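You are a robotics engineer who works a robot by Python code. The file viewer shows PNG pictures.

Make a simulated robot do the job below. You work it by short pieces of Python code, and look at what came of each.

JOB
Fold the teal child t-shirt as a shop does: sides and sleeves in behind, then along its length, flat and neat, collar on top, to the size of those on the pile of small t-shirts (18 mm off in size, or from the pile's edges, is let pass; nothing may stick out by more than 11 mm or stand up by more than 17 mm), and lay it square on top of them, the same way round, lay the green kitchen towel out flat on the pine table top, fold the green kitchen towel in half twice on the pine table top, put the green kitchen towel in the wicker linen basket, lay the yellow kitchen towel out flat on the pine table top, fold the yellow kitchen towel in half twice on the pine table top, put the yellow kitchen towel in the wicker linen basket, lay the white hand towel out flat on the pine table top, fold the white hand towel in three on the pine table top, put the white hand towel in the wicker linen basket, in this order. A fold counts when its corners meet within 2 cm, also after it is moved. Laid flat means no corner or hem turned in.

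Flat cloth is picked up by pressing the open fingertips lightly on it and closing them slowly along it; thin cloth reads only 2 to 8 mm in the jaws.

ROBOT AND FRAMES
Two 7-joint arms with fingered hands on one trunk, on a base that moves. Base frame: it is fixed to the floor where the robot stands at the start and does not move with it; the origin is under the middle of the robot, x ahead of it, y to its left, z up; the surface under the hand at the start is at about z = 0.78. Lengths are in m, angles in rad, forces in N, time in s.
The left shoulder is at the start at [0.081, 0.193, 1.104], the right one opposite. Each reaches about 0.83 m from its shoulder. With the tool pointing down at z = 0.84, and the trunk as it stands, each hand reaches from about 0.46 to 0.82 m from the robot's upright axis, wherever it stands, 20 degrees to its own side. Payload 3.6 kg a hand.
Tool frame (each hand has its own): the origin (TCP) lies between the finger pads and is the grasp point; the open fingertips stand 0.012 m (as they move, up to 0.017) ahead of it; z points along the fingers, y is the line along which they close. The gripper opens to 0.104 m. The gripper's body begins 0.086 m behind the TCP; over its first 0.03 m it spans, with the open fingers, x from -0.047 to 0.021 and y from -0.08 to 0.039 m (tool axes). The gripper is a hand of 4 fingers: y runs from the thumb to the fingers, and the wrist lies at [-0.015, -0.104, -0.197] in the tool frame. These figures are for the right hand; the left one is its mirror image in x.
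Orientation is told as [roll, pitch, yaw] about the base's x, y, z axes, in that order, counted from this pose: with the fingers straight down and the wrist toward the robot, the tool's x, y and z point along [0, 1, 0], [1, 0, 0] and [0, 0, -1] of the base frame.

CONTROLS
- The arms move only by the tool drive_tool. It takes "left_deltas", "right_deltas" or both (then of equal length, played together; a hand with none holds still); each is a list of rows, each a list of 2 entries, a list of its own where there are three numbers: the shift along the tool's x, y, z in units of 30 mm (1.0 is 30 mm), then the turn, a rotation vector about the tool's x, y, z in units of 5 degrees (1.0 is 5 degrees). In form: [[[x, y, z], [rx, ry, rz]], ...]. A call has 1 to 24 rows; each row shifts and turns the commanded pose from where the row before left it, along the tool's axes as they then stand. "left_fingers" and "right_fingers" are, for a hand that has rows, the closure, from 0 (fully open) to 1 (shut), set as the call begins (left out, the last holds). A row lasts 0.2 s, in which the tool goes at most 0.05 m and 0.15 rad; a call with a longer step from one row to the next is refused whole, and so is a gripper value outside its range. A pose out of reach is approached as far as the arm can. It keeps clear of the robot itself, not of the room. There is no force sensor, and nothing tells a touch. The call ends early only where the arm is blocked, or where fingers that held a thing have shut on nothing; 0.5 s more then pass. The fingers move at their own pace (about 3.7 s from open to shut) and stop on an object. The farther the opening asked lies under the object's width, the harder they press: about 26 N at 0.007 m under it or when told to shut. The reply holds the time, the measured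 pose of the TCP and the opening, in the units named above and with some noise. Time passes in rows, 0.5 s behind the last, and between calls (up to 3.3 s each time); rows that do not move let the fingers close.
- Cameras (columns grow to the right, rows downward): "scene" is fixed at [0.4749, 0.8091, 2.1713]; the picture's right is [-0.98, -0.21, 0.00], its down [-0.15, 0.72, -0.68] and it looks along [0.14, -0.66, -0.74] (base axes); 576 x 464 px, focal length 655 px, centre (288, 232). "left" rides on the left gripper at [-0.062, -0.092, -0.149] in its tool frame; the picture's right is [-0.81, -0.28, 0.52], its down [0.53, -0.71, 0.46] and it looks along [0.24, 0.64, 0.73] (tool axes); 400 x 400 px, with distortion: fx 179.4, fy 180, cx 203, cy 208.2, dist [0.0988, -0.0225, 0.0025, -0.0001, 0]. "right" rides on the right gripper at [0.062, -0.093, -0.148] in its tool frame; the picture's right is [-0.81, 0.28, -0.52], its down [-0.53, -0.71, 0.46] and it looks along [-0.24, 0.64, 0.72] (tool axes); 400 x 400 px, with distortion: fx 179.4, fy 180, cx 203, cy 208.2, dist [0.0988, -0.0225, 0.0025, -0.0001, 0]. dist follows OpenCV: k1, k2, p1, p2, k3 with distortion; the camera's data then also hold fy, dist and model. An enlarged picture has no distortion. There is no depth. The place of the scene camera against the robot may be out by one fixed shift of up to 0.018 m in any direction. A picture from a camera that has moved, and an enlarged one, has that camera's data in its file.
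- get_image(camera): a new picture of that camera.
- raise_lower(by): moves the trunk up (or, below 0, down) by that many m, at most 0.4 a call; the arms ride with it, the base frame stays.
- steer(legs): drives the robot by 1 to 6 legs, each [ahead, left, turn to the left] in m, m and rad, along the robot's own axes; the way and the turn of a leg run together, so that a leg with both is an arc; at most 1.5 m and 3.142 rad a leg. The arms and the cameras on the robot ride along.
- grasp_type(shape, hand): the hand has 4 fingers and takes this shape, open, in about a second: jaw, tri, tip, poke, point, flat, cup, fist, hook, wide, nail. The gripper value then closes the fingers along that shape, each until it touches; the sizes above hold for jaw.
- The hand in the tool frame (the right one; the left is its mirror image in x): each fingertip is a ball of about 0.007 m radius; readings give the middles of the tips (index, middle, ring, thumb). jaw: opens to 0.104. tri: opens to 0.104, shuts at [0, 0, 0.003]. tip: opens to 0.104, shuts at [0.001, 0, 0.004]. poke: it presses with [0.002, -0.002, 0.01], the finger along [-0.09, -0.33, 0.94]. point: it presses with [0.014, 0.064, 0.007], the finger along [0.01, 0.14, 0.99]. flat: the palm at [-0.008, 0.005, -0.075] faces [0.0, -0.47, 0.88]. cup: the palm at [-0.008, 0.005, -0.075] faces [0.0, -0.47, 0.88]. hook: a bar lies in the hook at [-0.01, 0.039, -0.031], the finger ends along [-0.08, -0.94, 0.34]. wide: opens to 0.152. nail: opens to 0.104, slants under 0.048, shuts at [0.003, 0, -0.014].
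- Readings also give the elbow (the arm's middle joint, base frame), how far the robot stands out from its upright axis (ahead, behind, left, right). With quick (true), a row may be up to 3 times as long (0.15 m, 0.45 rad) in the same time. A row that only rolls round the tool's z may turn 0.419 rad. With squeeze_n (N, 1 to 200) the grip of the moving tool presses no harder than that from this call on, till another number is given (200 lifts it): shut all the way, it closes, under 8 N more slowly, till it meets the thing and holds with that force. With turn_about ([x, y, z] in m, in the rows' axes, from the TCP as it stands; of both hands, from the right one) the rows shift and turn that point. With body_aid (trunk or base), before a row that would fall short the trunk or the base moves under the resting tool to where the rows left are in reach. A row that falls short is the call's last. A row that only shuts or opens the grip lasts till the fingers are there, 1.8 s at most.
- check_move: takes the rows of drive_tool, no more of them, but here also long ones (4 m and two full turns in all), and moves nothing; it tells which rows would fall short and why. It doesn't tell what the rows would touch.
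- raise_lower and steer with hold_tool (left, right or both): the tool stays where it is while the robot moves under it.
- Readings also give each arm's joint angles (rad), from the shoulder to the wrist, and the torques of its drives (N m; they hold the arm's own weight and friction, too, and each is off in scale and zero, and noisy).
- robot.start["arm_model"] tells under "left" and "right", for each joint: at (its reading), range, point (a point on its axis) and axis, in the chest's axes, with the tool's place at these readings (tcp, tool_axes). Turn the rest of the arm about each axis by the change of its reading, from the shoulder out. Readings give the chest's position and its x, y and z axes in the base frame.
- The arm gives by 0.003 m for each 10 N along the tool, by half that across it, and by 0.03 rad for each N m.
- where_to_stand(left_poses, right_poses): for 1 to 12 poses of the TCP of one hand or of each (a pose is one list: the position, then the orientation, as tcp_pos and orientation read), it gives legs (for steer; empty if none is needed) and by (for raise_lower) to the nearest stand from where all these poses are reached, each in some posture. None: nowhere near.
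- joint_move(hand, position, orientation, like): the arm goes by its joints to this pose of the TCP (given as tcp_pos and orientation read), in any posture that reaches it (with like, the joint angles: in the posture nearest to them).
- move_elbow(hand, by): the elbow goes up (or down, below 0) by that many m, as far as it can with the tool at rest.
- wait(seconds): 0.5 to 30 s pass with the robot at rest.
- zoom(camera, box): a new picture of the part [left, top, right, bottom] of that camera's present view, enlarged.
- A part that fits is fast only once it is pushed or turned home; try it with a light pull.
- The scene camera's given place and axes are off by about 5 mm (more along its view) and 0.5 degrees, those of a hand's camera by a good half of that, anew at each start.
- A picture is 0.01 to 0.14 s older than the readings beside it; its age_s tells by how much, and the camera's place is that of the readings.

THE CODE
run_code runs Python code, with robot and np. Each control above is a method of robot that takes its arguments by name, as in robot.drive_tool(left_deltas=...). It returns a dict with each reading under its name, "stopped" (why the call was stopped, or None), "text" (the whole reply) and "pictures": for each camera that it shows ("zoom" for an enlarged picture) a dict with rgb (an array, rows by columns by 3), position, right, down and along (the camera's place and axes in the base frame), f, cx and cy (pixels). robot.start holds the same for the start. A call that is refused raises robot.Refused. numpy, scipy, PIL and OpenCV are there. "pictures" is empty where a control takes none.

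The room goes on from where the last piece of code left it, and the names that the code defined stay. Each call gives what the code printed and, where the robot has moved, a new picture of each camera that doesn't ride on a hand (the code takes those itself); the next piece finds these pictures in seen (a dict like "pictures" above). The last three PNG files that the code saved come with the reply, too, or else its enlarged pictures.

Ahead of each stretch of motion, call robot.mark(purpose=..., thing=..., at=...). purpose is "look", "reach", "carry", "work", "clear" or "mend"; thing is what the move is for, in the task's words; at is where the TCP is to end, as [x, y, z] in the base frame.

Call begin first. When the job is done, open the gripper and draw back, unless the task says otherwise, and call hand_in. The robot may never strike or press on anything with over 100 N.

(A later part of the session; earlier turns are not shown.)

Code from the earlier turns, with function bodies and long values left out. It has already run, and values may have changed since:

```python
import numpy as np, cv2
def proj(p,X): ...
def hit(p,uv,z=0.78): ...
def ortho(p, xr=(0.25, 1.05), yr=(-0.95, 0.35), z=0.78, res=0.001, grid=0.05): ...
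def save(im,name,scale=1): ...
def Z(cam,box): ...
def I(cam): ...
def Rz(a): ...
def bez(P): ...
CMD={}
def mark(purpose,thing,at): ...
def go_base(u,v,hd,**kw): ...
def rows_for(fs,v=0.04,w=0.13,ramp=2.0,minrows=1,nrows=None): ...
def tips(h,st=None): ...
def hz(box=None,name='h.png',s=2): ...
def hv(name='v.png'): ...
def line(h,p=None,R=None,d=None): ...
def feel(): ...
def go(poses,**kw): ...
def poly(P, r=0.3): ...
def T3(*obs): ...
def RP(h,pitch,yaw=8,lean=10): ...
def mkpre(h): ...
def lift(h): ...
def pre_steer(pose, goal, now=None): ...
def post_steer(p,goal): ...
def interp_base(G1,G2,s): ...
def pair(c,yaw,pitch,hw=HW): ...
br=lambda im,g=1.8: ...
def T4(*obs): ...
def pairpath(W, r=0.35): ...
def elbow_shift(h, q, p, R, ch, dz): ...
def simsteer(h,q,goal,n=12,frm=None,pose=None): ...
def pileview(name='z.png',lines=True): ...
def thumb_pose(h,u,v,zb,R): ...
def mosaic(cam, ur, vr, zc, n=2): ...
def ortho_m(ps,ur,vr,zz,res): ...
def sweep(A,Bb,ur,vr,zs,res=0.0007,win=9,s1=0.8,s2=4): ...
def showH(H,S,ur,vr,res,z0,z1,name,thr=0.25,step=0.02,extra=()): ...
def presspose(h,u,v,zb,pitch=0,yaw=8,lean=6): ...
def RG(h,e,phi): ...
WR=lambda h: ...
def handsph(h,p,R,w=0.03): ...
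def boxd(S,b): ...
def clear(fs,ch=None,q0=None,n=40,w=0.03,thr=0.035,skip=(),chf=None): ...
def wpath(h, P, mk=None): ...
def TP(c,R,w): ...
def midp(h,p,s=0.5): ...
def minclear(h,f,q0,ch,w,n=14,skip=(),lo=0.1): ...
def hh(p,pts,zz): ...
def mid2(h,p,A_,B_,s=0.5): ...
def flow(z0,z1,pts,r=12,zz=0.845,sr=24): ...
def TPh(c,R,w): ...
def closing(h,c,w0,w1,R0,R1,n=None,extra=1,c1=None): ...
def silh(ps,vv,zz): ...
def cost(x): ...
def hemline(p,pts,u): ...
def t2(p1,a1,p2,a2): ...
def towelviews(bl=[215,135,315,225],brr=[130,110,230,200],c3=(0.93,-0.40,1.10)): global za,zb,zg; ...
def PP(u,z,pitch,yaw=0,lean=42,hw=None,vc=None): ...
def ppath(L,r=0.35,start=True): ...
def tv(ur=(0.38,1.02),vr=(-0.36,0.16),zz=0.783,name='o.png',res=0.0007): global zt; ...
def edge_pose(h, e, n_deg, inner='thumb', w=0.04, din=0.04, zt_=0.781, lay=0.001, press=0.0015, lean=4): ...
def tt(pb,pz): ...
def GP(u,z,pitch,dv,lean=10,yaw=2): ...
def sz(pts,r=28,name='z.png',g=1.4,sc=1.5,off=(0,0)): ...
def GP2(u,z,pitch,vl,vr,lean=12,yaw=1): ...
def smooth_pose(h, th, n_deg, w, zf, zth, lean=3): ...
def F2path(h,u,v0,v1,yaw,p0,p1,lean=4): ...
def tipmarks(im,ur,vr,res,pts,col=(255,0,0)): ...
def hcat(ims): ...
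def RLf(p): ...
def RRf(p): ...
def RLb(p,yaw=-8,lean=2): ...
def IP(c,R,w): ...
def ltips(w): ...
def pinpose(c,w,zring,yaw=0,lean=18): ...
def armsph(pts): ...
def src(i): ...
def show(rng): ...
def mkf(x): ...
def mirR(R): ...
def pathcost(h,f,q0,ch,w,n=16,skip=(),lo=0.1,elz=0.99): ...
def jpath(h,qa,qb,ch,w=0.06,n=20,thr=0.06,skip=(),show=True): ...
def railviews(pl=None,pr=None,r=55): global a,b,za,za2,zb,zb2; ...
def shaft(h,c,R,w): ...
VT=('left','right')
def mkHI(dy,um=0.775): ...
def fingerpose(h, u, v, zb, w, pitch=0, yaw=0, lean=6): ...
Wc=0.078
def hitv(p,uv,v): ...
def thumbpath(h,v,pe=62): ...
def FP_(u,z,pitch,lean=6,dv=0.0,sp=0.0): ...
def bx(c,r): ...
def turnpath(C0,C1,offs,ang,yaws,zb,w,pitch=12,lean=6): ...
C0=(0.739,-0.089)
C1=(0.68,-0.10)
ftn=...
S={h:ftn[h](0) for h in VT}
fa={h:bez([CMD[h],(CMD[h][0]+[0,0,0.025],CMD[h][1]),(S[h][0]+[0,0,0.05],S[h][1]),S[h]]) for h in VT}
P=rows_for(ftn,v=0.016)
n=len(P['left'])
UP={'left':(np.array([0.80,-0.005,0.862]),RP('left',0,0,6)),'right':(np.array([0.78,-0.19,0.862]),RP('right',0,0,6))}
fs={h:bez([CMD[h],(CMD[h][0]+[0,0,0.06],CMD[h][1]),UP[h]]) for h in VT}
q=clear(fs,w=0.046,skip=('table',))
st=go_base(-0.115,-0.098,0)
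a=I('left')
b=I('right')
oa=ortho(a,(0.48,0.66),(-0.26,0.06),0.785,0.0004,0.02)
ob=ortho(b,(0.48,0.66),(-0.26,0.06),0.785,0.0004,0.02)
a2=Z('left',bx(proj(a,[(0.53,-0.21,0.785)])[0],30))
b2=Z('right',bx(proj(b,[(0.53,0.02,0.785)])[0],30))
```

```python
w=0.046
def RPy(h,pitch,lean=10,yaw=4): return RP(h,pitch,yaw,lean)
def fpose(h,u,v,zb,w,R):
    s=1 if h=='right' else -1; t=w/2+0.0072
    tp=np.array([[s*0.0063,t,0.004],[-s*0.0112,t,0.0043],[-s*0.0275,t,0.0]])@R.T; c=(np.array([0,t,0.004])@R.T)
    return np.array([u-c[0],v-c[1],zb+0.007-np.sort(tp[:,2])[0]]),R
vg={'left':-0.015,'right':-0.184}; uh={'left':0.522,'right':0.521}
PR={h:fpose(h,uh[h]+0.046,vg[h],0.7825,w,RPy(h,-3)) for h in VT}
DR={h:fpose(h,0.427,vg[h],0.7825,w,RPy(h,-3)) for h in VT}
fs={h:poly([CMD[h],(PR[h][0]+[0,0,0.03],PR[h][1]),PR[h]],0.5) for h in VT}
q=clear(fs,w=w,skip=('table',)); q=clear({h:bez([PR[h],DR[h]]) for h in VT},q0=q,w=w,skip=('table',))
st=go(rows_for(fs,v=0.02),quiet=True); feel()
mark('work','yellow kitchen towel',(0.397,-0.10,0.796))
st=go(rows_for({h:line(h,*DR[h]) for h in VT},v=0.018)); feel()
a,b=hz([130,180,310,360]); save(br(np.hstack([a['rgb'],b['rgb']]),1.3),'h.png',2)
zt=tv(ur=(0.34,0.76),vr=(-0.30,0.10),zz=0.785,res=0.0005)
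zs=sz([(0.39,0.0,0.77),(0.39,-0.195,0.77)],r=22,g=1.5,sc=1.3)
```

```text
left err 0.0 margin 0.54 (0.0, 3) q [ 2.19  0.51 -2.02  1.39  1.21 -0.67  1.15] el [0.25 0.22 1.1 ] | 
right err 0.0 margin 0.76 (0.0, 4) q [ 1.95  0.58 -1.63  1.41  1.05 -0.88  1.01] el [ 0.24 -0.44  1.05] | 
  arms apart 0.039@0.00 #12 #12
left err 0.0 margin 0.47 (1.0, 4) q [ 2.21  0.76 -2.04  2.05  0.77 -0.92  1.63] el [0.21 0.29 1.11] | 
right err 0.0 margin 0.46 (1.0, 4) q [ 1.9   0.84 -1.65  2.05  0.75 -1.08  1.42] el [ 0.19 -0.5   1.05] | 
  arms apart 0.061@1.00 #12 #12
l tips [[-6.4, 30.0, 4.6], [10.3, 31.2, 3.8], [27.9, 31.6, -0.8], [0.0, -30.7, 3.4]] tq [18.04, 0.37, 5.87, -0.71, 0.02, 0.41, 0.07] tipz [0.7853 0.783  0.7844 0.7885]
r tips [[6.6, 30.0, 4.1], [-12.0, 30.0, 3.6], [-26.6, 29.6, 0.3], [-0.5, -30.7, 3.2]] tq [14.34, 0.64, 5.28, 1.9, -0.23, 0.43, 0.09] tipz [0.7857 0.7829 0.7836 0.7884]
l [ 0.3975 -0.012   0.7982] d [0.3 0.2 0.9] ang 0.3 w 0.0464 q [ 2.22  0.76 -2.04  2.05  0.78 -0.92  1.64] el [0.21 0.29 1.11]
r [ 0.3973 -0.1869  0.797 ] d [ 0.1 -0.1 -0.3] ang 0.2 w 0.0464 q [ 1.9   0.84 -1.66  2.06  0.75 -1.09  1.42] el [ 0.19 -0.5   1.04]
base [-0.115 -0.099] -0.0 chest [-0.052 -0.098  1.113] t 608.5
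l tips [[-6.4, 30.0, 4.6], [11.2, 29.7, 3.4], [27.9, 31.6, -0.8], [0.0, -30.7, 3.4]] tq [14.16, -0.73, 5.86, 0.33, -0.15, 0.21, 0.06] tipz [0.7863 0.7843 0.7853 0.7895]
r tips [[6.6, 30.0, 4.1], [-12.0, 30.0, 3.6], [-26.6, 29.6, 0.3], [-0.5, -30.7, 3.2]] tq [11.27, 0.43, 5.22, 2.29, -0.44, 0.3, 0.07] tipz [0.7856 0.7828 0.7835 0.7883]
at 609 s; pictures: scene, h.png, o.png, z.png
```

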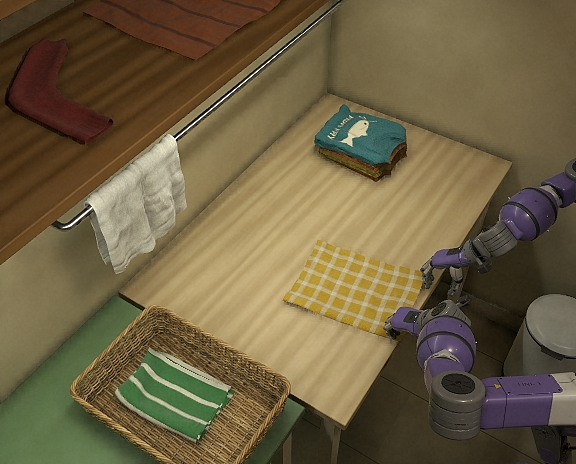

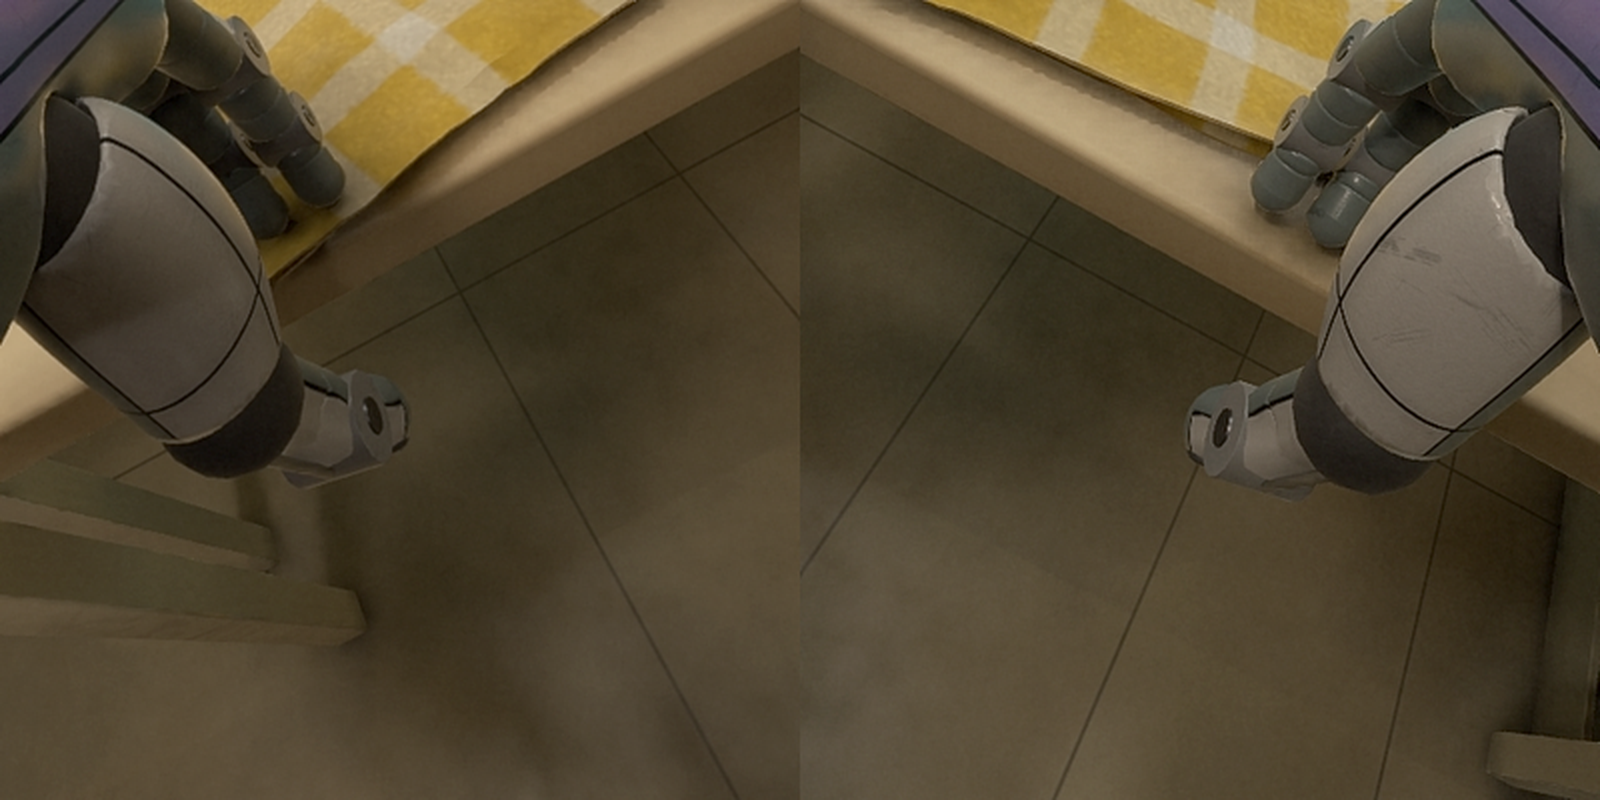

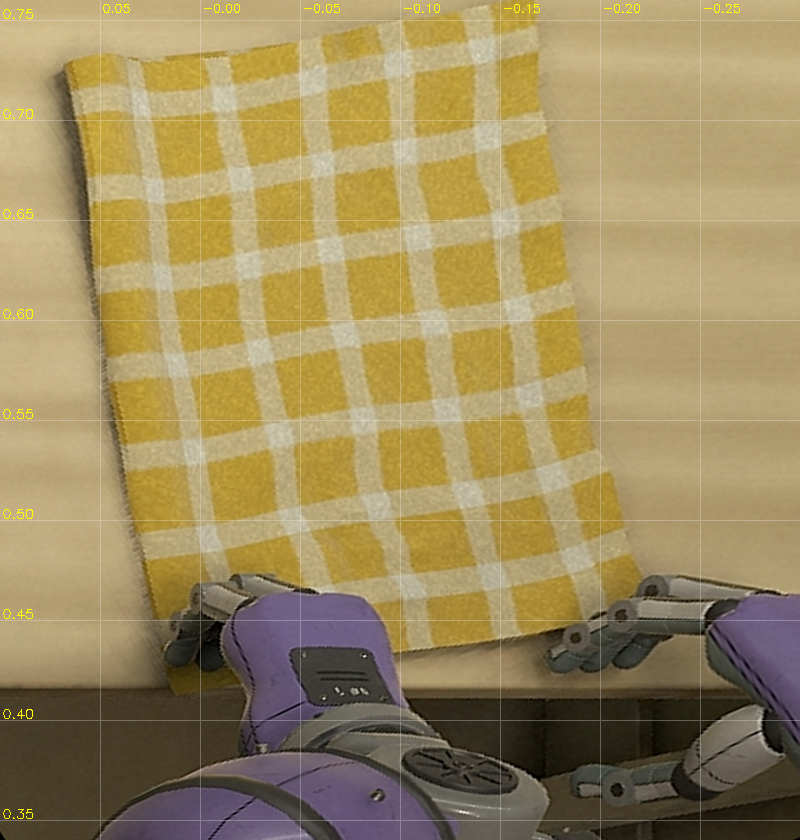

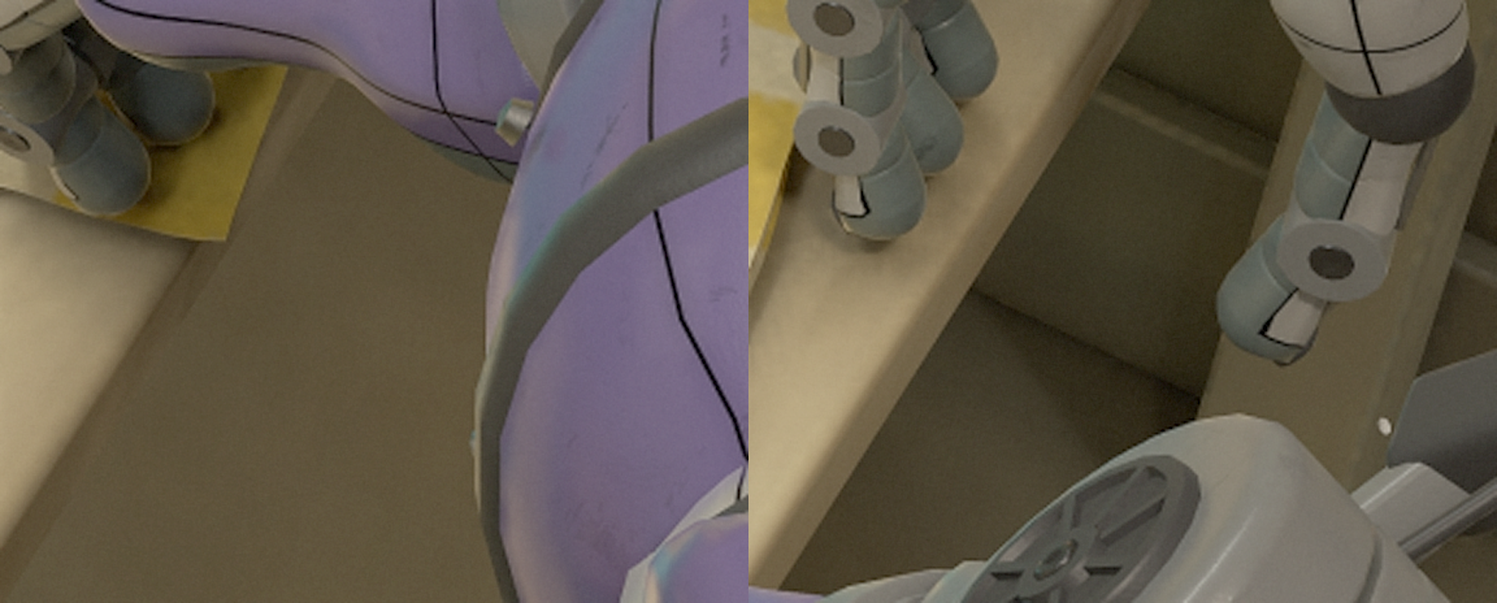

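```python
PR={'left':fpose('left',0.464,-0.003,0.7803,w,RPy('left',-4,yaw=-3)),'right':fpose('right',0.493,-0.183,0.7803,w,RPy('right',-4,yaw=10))}
vg={'left':-0.006,'right':-0.188}
DR={h:fpose(h,0.427,vg[h],0.7803,w,RPy(h,-4)) for h in VT}
fs={h:poly([CMD[h],(CMD[h][0]+[0,0,0.022],CMD[h][1]),(PR[h][0]+[0,0,0.024],PR[h][1]),PR[h]],0.45) for h in VT}
q=clear(fs,w=w,skip=('table',))
mark('mend','yellow kitchen towel',(0.397,-0.097,0.795))
st=go(rows_for(fs,v=0.02),quiet=True); feel()
st=go(rows_for({h:line(h,*DR[h]) for h in VT},v=0.014)); feel()
a,b=hz([130,180,310,360]); save(br(np.hstack([a['rgb'],b['rgb']]),1.3),'h.png',2)
zt=tv(ur=(0.34,0.76),vr=(-0.30,0.10),zz=0.785,res=0.0005)
zs=sz([(0.39,0.0,0.77),(0.39,-0.195,0.77)],r=22,g=1.5,sc=1.3)
```

```text
left err 0.0 margin 0.45 (0.22, 4) q [ 2.22  0.7  -2.03  1.91  0.85 -0.93  1.65] el [0.22 0.28 1.11] | 
right err 0.0 margin 0.44 (0.22, 4) q [ 1.94  0.75 -1.65  1.74  0.99 -0.91  1.08] el [ 0.21 -0.48  1.05] | 
  arms apart 0.061@0.20 #12 #12
l tips [[-6.4, 30.0, 4.6], [11.4, 29.5, 3.1], [27.9, 31.6, -0.8], [0.0, -30.7, 3.4]] tq [13.63, -0.39, 5.51, 0.4, -0.09, 0.02, 0.08] tipz [0.7848 0.7832 0.7841 0.7889]
r tips [[6.6, 30.0, 4.1], [-11.3, 30.6, 2.7], [-26.6, 29.6, 0.3], [-0.5, -30.7, 3.2]] tq [11.28, 1.19, 4.87, 2.15, -0.17, 0.14, 0.12] tipz [0.785  0.783  0.7825 0.7887]
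l [ 0.3976 -0.003   0.7969] d [0.3 0.2 1.3] ang 0.3 w 0.0464 q [ 2.21  0.78 -2.04  2.04  0.8  -0.9   1.59] el [0.2  0.3  1.11]
r [ 0.3985 -0.191   0.7974] d [ 1.2 -0.2  1.8] ang 0.4 w 0.0456 q [ 1.9   0.85 -1.65  2.04  0.78 -1.08  1.4 ] el [ 0.19 -0.5   1.05]
base [-0.115 -0.099] -0.0 chest [-0.052 -0.098  1.114] t 612.6
l tips [[-6.4, 30.0, 4.6], [11.0, 30.2, 3.7], [27.9, 31.6, -0.8], [0.0, -30.7, 3.4]] tq [11.97, -0.62, 4.9, 0.55, 0.13, 0.17, 0.11] tipz [0.7845 0.7823 0.7837 0.7886]
r tips [[6.6, 30.0, 4.1], [-11.1, 30.0, 4.5], [-26.6, 31.0, -0.2], [-0.5, -30.7, 3.2]] tq [9.9, 0.62, 4.28, 2.47, 0.13, -0.01, 0.05] tipz [0.7857 0.7821 0.7839 0.7891]
at 613 s; pictures: scene, h.png, o.png, z.png
```

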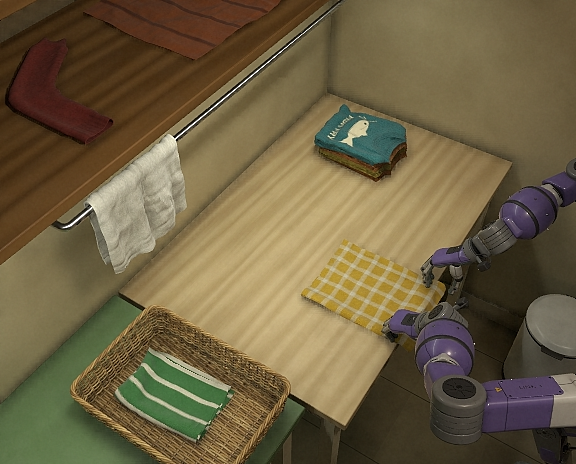

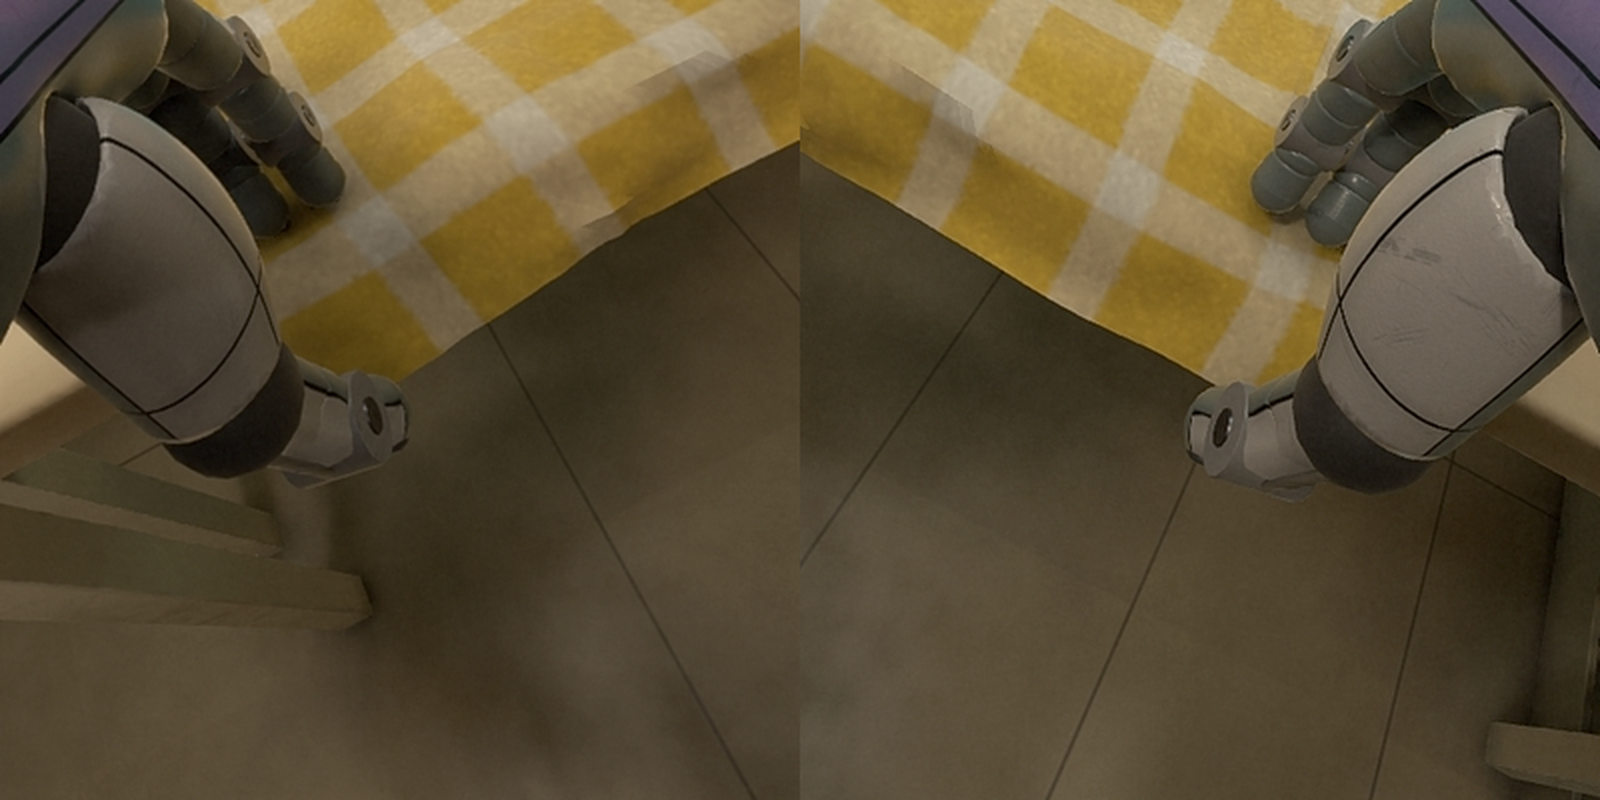

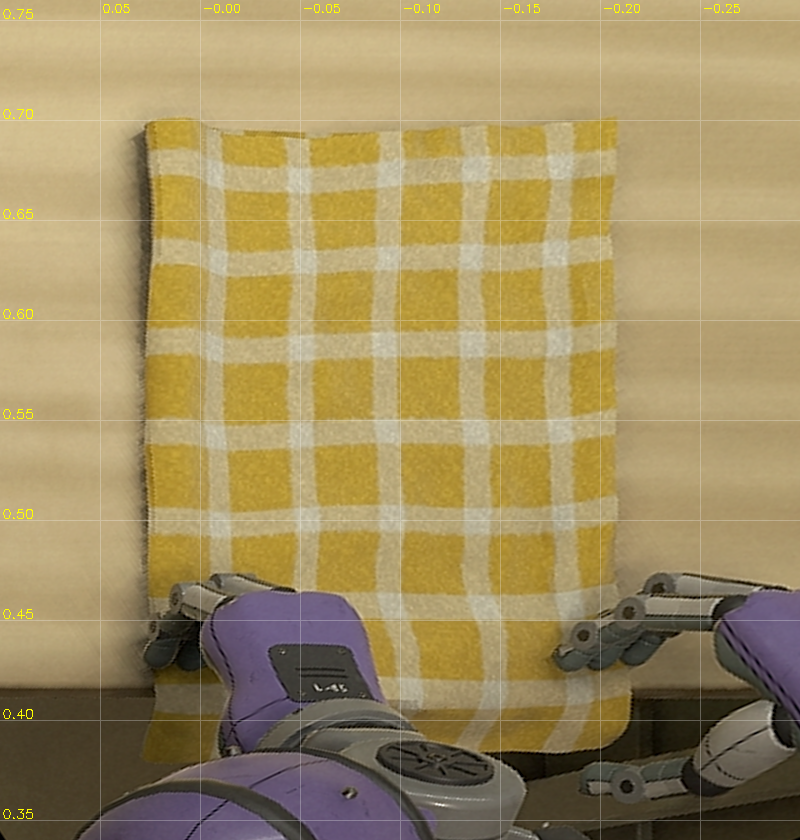

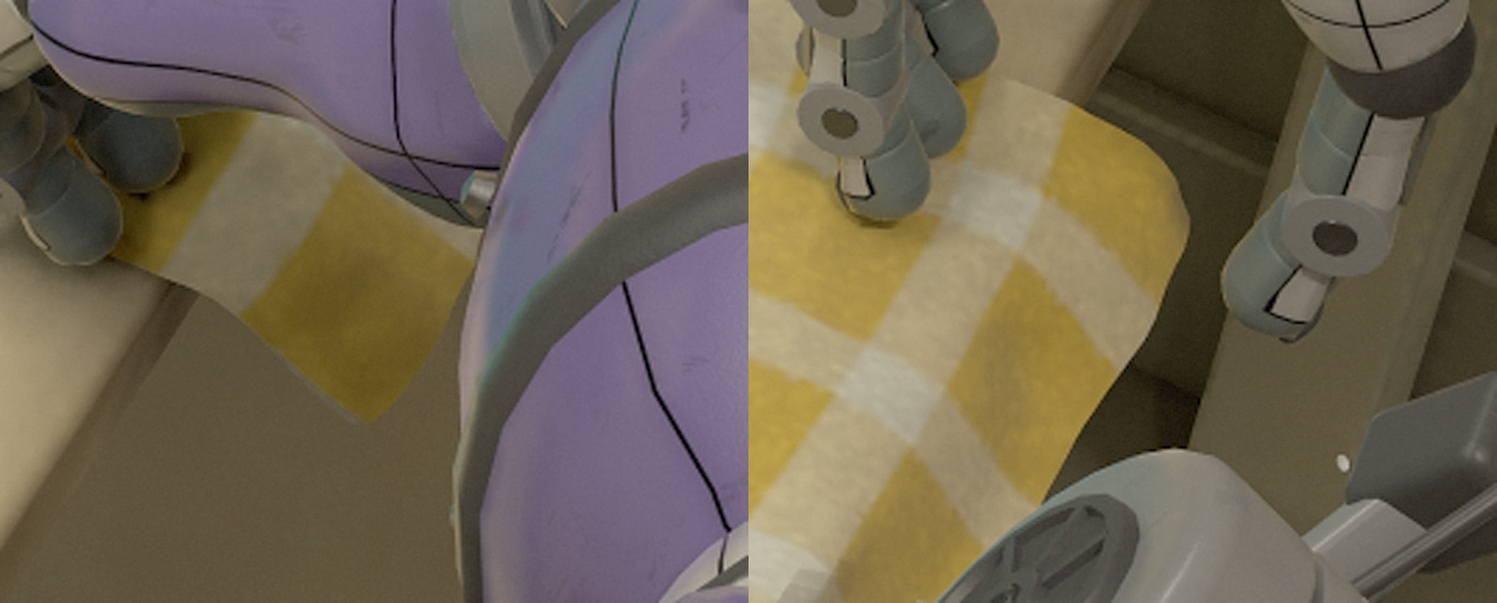

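```python
vg={'left':-0.006,'right':-0.191}
def under(vg,uin=0.402,zin=0.742,pe=62,lean=10,yaw=3,w0=0.046,Wc=0.078):
    ft={}
    for h in vg:
        c0=CMD[h][0]+CMD[h][1]@np.array([0,-w0/2-0.0078,0.003]); v=vg[h]
        g=poly([(c0,CMD[h][1]),(np.array([c0[0]-0.016,c0[1],c0[2]+0.008]),RP(h,10,yaw,lean)),(np.array([0.350,v,zin]),RP(h,48,yaw,lean)),(np.array([uin,v,zin]),RP(h,pe,yaw,lean))],0.45)
        ft[h]=(lambda s,g=g:TPh(*g(s),min(Wc,w0+s*0.07)))
    return ft
ft=under(vg,lean=8,yaw=0)
q=clear(ft,w=Wc,thr=0.03)
for s in np.linspace(0,1,13):
    p,R=ft['left'](s); ww=min(Wc,w+s*0.07); print((p+R@[0,-ww/2-0.008,0.003])[[0,2]].round(3),(p+R@[0,ww/2+0.007,0.004])[[0,2]].round(3),end=' | ')
P=rows_for(ft,v=0.02,w=0.125); print(len(P['left']))
mark('reach','yellow kitchen towel',(0.405,-0.098,0.788))
st=go(P,lw=Wc,rw=Wc)
for h in VT: print(tips(h).round(4))
a,b=hz([150,190,290,330]); save(br(np.hstack([a['rgb'],b['rgb']]),1.6),'h.png',2)
zs=sz([(0.39,0.0,0.77),(0.39,-0.195,0.77)],r=22,g=1.5,sc=1.3)
```

```text
left err 0.0 margin 0.25 (0.38, 4) q [ 1.67  0.62 -2.19  1.87 -0.93 -1.63  2.27] el [0.19 0.26 0.97] | table -0.001@0.00#1
right err 0.0 margin 0.24 (0.38, 4) q [ 1.42  0.73 -1.85  1.88 -1.08 -1.43  2.14] el [ 0.15 -0.48  0.93] | table -0.001@0.00#1
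  arms apart 0.048@0.82 #12 #12
[0.366 0.795] [0.427 0.79 ] | [0.363 0.797] [0.429 0.795] | [0.359 0.798] [0.431 0.801] | [0.354 0.799] [0.432 0.808] | [0.351 0.79 ] [0.432 0.814] | [0.35  0.775] [0.431 0.815] | [0.35  0.772] [0.432 0.817] | [0.35 0.77] [0.431 0.816] | [0.353 0.754] [0.423 0.814] | [0.363 0.744] [0.423 0.815] | [0.378 0.742] [0.431 0.818] | [0.39  0.742] [0.439 0.821] | [0.402 0.742] [0.446 0.823] | 12
l [ 0.421  -0.0057  0.7851] d [-0.3 -0.2  0.4] ang 0.1 w 0.0776 q [ 1.64  0.65 -2.13  1.88 -0.96 -1.6   2.24] el [0.19 0.26 0.96]
r [ 0.4222 -0.1909  0.7847] d [ 0.8  0.5 -0. ] ang 0.2 w 0.0776 q [ 1.42  0.73 -1.85  1.88 -1.08 -1.43  2.14] el [ 0.15 -0.48  0.93]
base [-0.115 -0.099] -0.0 chest [-0.052 -0.098  1.114] t 615.4
[[ 0.4457 -0.0122  0.825 ]
 [ 0.447   0.0052  0.8226]
 [ 0.4459  0.0223  0.8251]
 [ 0.4015 -0.0069  0.742 ]]
[[ 0.4465 -0.1841  0.8242]
 [ 0.4477 -0.2014  0.8238]
 [ 0.4468 -0.2174  0.8243]
 [ 0.4033 -0.1897  0.7416]]
at 615 s; pictures: scene, h.png, z.png
```

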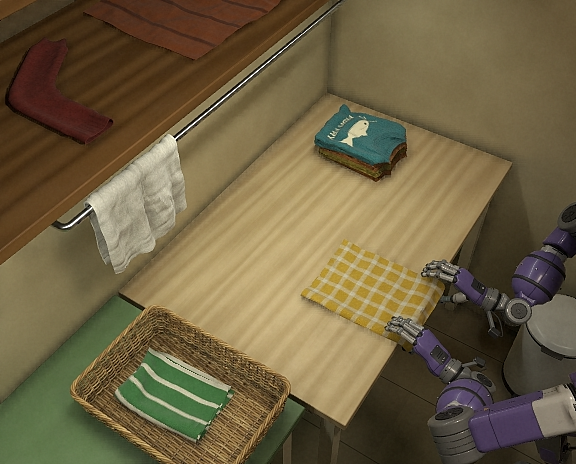

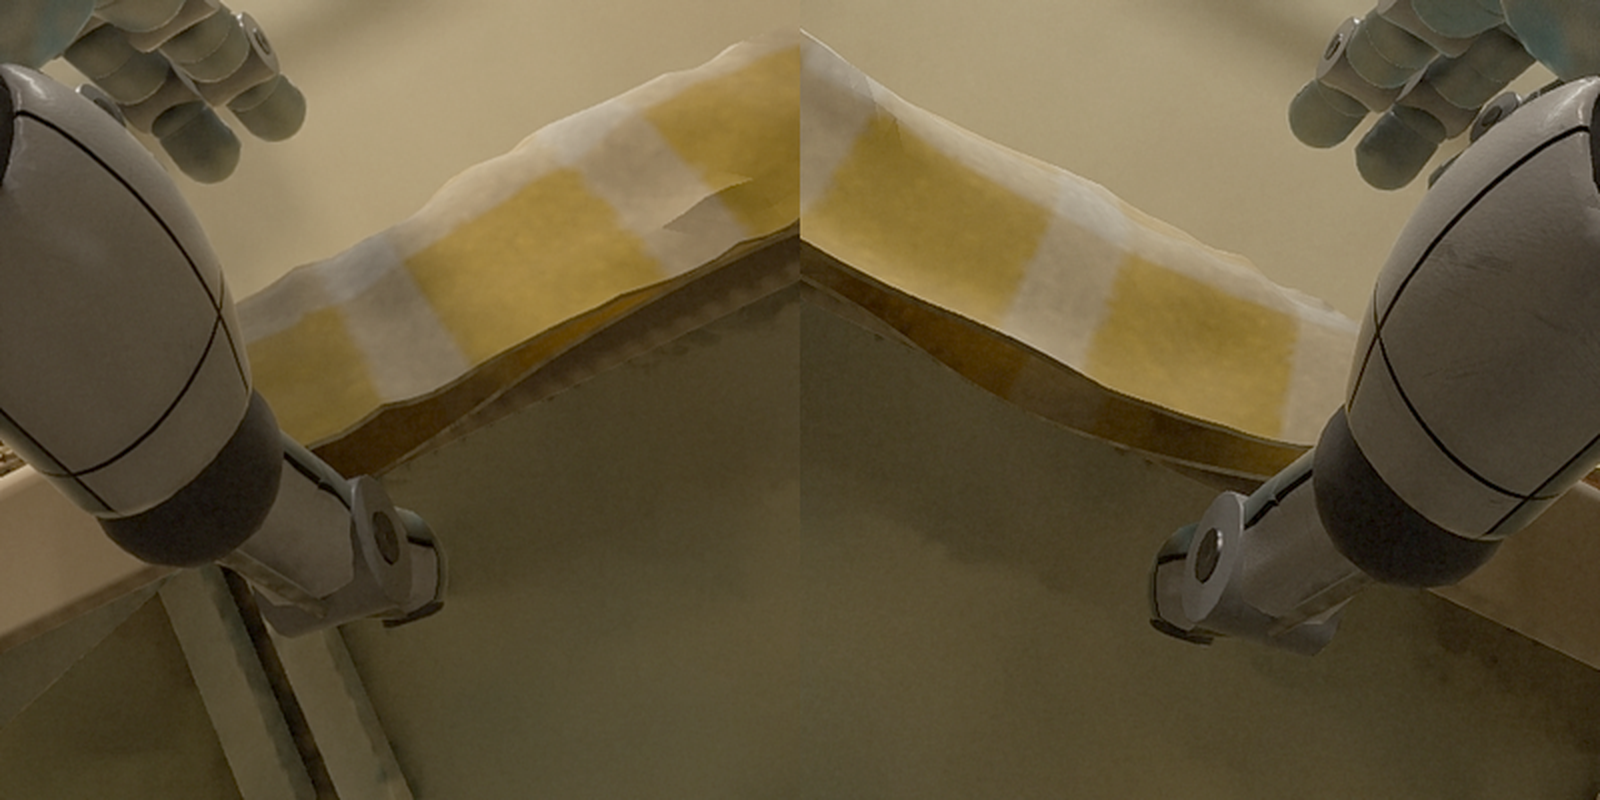

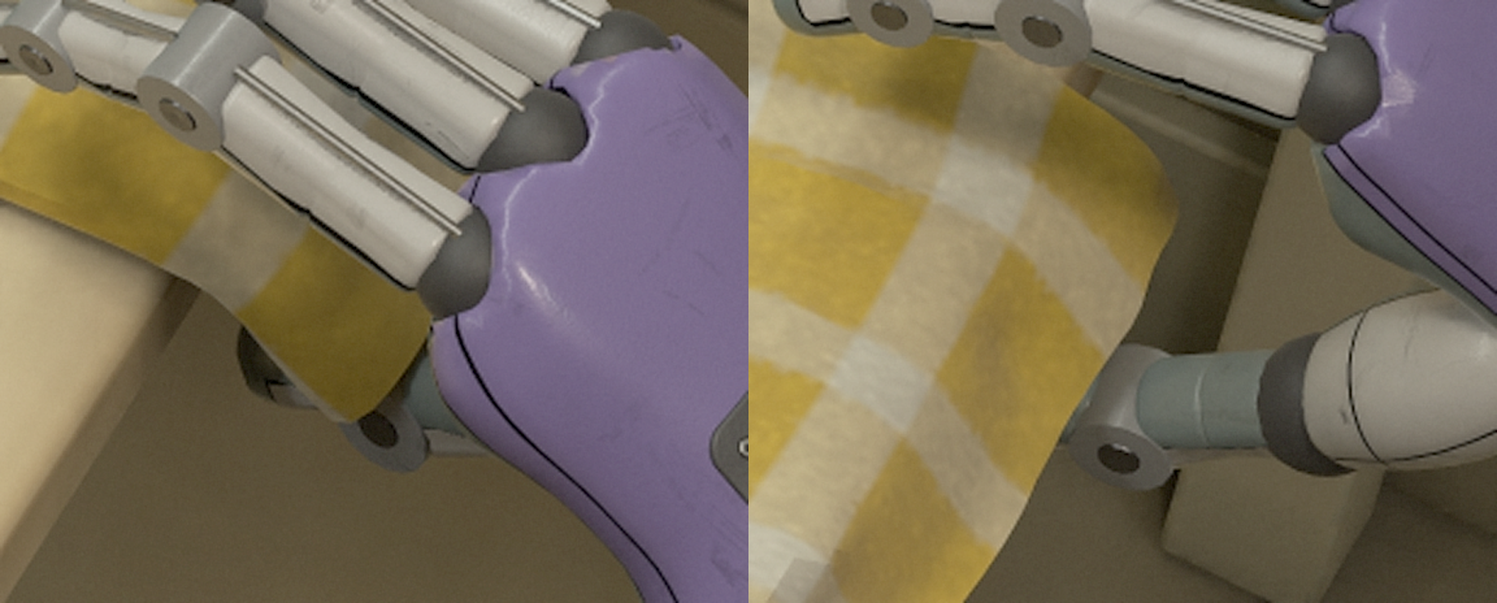

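```python
Rc={h:CMD[h][1] for h in VT}
P={h:closing(h,(0.402,vg[h],0.742),Wc,0.022,Rc[h],Rc[h],extra=0,c1=(0.399,vg[h],0.775)) for h in VT}
st=go(P,lw=0.022,rw=0.022)
a,b=hz([150,190,290,330]); save(br(np.hstack([a['rgb'],b['rgb']]),1.6),'h.png',2)
zs=sz([(0.395,0.0,0.78),(0.395,-0.195,0.78)],r=22,g=1.5,sc=1.3)
```

```text
l [ 0.4052 -0.006   0.7941] d [ 0.  -0.4  1.1] ang 0.0 w 0.0222 q [ 1.6   0.69 -2.09  1.95 -1.   -1.6   2.17] el [0.18 0.27 0.96]
r [ 0.4058 -0.1905  0.7934] d [0.6 1.  0.4] ang 0.2 w 0.0211 q [ 1.41  0.75 -1.85  1.95 -1.09 -1.46  2.09] el [ 0.14 -0.48  0.93]
base [-0.115 -0.099] -0.0 chest [-0.052 -0.098  1.113] t 617.9
at 618 s; pictures: scene, h.png, z.png
```

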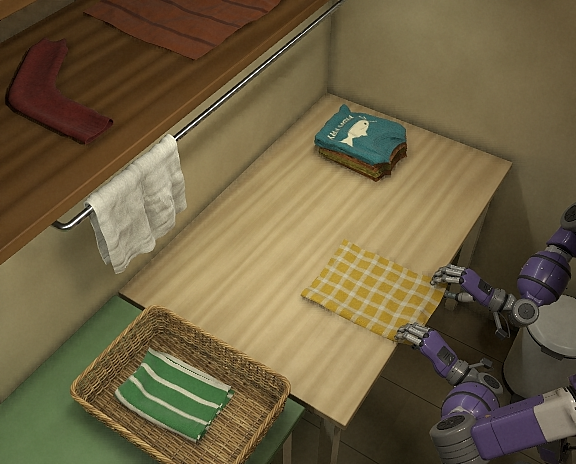

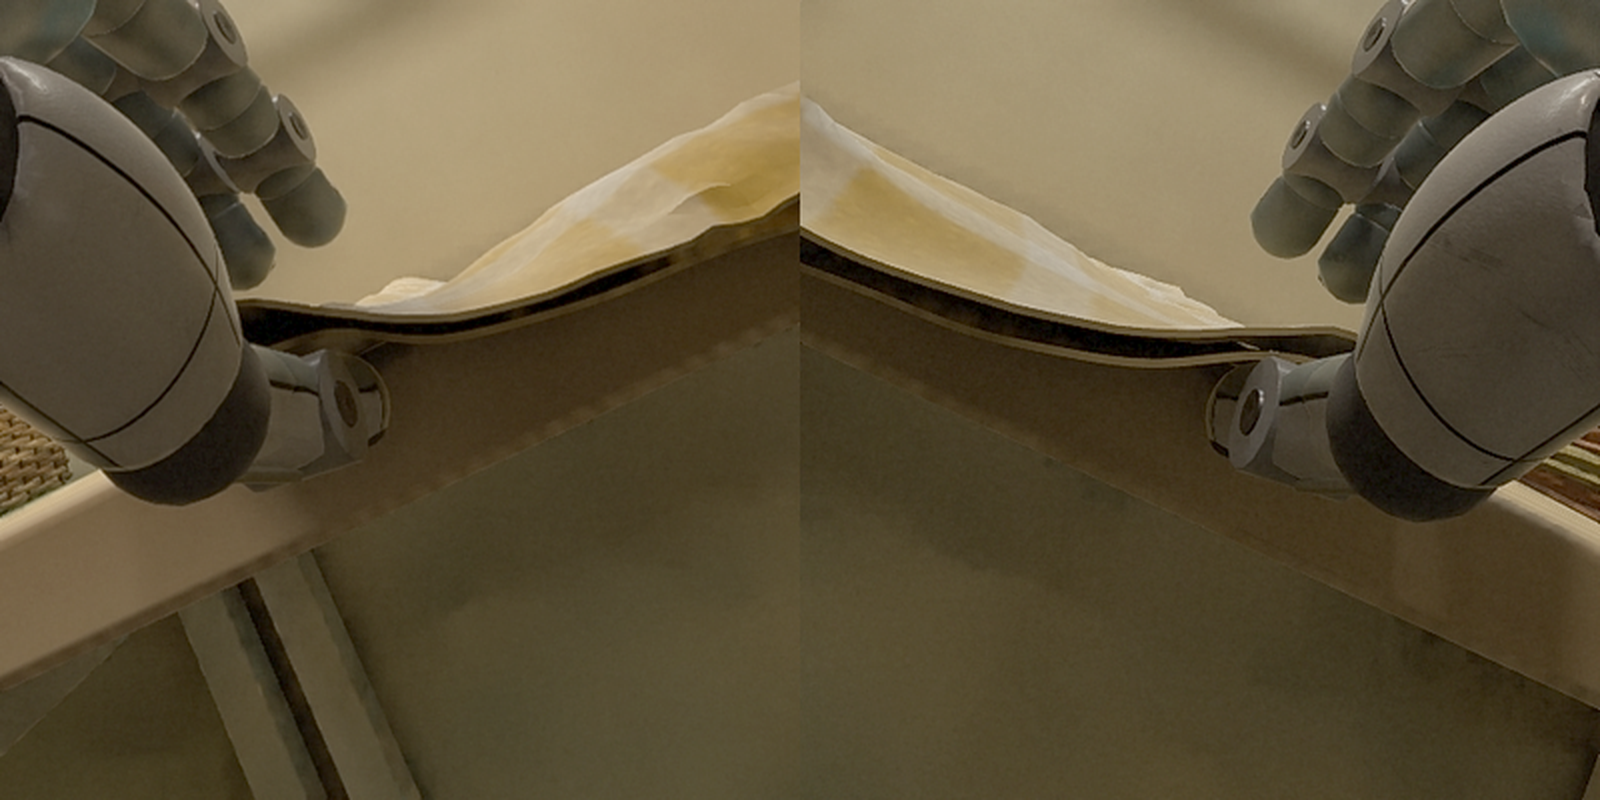

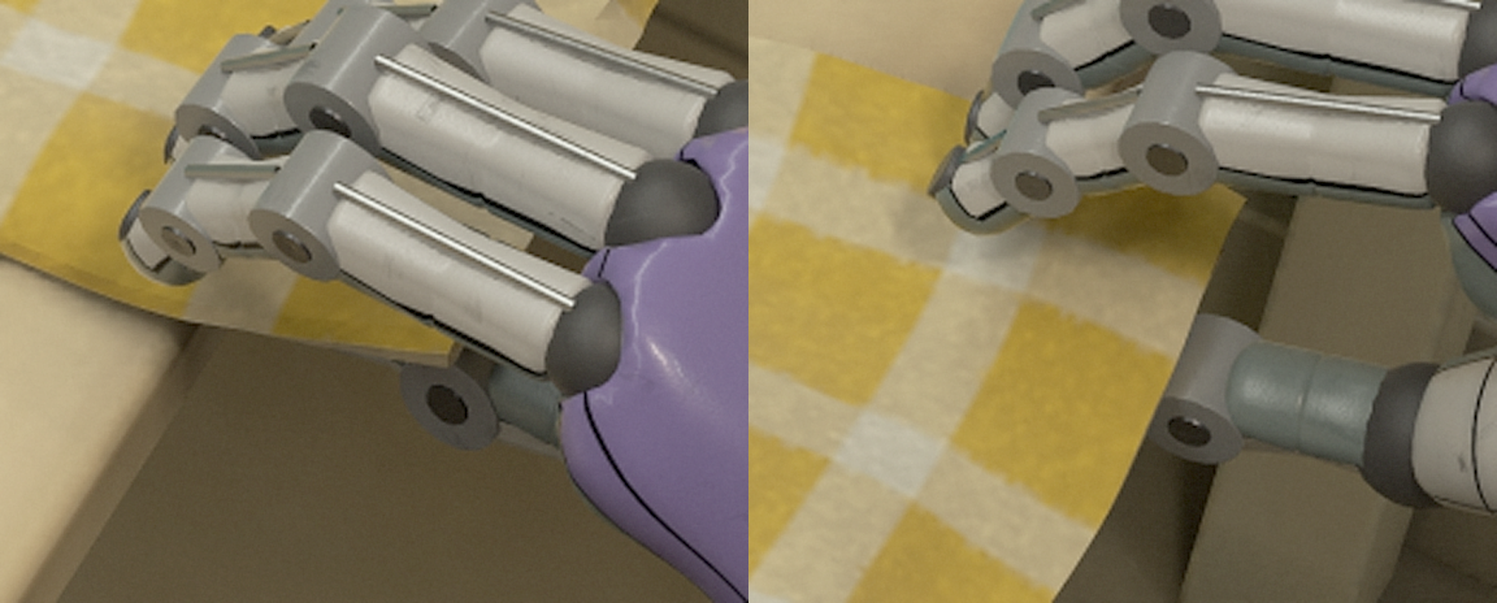

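```python
print('near R',hit(zs[1],np.array([[1248-749,200]])/1.3,0.788).round(4),'near L',hit(zs[0],np.array([[450,362]])/1.3,0.788).round(4))
zf=sz([(0.695,0.025,0.79),(0.695,-0.205,0.79)],r=18,g=1.2,sc=1.3,name='z0.png')
P={h:closing(h,(0.399,vg[h],0.775),0.022,0.0,Rc[h],Rc[h],n=4,extra=2,c1=(0.400,vg[h],0.783)) for h in VT}
st=go(P,lw=0.0,rw=0.0,quiet=True); feel()
def FP_(u,z,pitch,lean=10,dv=0.0,sp=0.0): return {h:(np.array([u,vg[h]+dv+s_*sp,z]),RP(h,pitch,0,lean)) for h,s_ in(('left',1),('right',-1))}
fs=ppath([FP_(0.455,0.835,30,9,0.002),FP_(0.50,0.88,6,10,0.004),FP_(0.535,0.908,-6,10,0.006)],0.45)
q=clear(fs,w=0,thr=0.03,skip=('table',))
mark('work','yellow kitchen towel',(0.662,-0.087,0.805))
st=go(rows_for(fs,v=0.02,w=0.125)); feel()
a,b=hv(); zt=tv(ur=(0.40,0.76),vr=(-0.30,0.10),zz=0.785,res=0.0005)
```

```text
near R [[ 0.3882 -0.2193  0.788 ]] near L [[0.3816 0.0071 0.788 ]]
l tips [[-6.7, 4.1, 4.1], [14.0, 3.9, 4.0], [27.8, -0.1, -0.4], [0.0, -9.4, 3.8]] tq [10.92, 2.28, 3.37, 3.31, -0.35, -0.32, 0.06] tipz [0.7881 0.7866 0.7842 0.7758]
r tips [[4.1, 3.6, 3.8], [-12.1, 3.6, 4.3], [-27.4, 0.2, 0.1], [-1.0, -9.3, 4.9]] tq [8.18, 2.21, 3.59, 4.66, -0.79, -0.46, 0.12] tipz [0.7863 0.785  0.7829 0.774 ]
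left err 0.0 margin 0.38 (0.25, 4) q [ 2.32  0.57 -1.85  1.44  1.39 -0.96  1.04] el [0.24 0.24 1.15] | 
right err 0.0 margin 0.37 (0.25, 4) q [ 2.15  0.58 -1.58  1.44  1.24 -1.12  1.02] el [ 0.24 -0.44  1.11] | 
  arms apart 0.048@0.00 #12 #12
l [ 5.349e-01 -9.000e-04  9.091e-01] d [-0.1 -0.9  1.1] ang 0.3 w 0.0 q [ 2.31  0.57 -1.83  1.44  1.38 -0.96  1.03] el [0.24 0.24 1.15]
r [ 0.5354 -0.1846  0.9088] d [0.4 0.4 0.8] ang 0.3 w 0.0 q [ 2.14  0.58 -1.56  1.44  1.23 -1.13  1.01] el [ 0.24 -0.44  1.11]
base [-0.115 -0.099] -0.0 chest [-0.053 -0.098  1.116] t 623.0
l tips [[-7.3, 4.0, 5.3], [13.1, -1.2, 2.8], [27.8, -0.1, -0.4], [-0.9, -8.4, 4.8]] tq [17.54, 0.1, 6.25, -0.61, -0.12, 0.54, 0.11] tipz [0.8978 0.8972 0.8976 0.8984]
r tips [[6.0, 6.7, 4.9], [-13.1, 3.8, 4.2], [-27.4, 0.2, 0.1], [0.4, -6.1, 4.9]] tq [14.16, 0.31, 5.47, 1.22, -0.36, 0.56, 0.14] tipz [0.8974 0.895  0.8969 0.8977]
at 623 s; pictures: scene, z0.png, v.png, o.png
```

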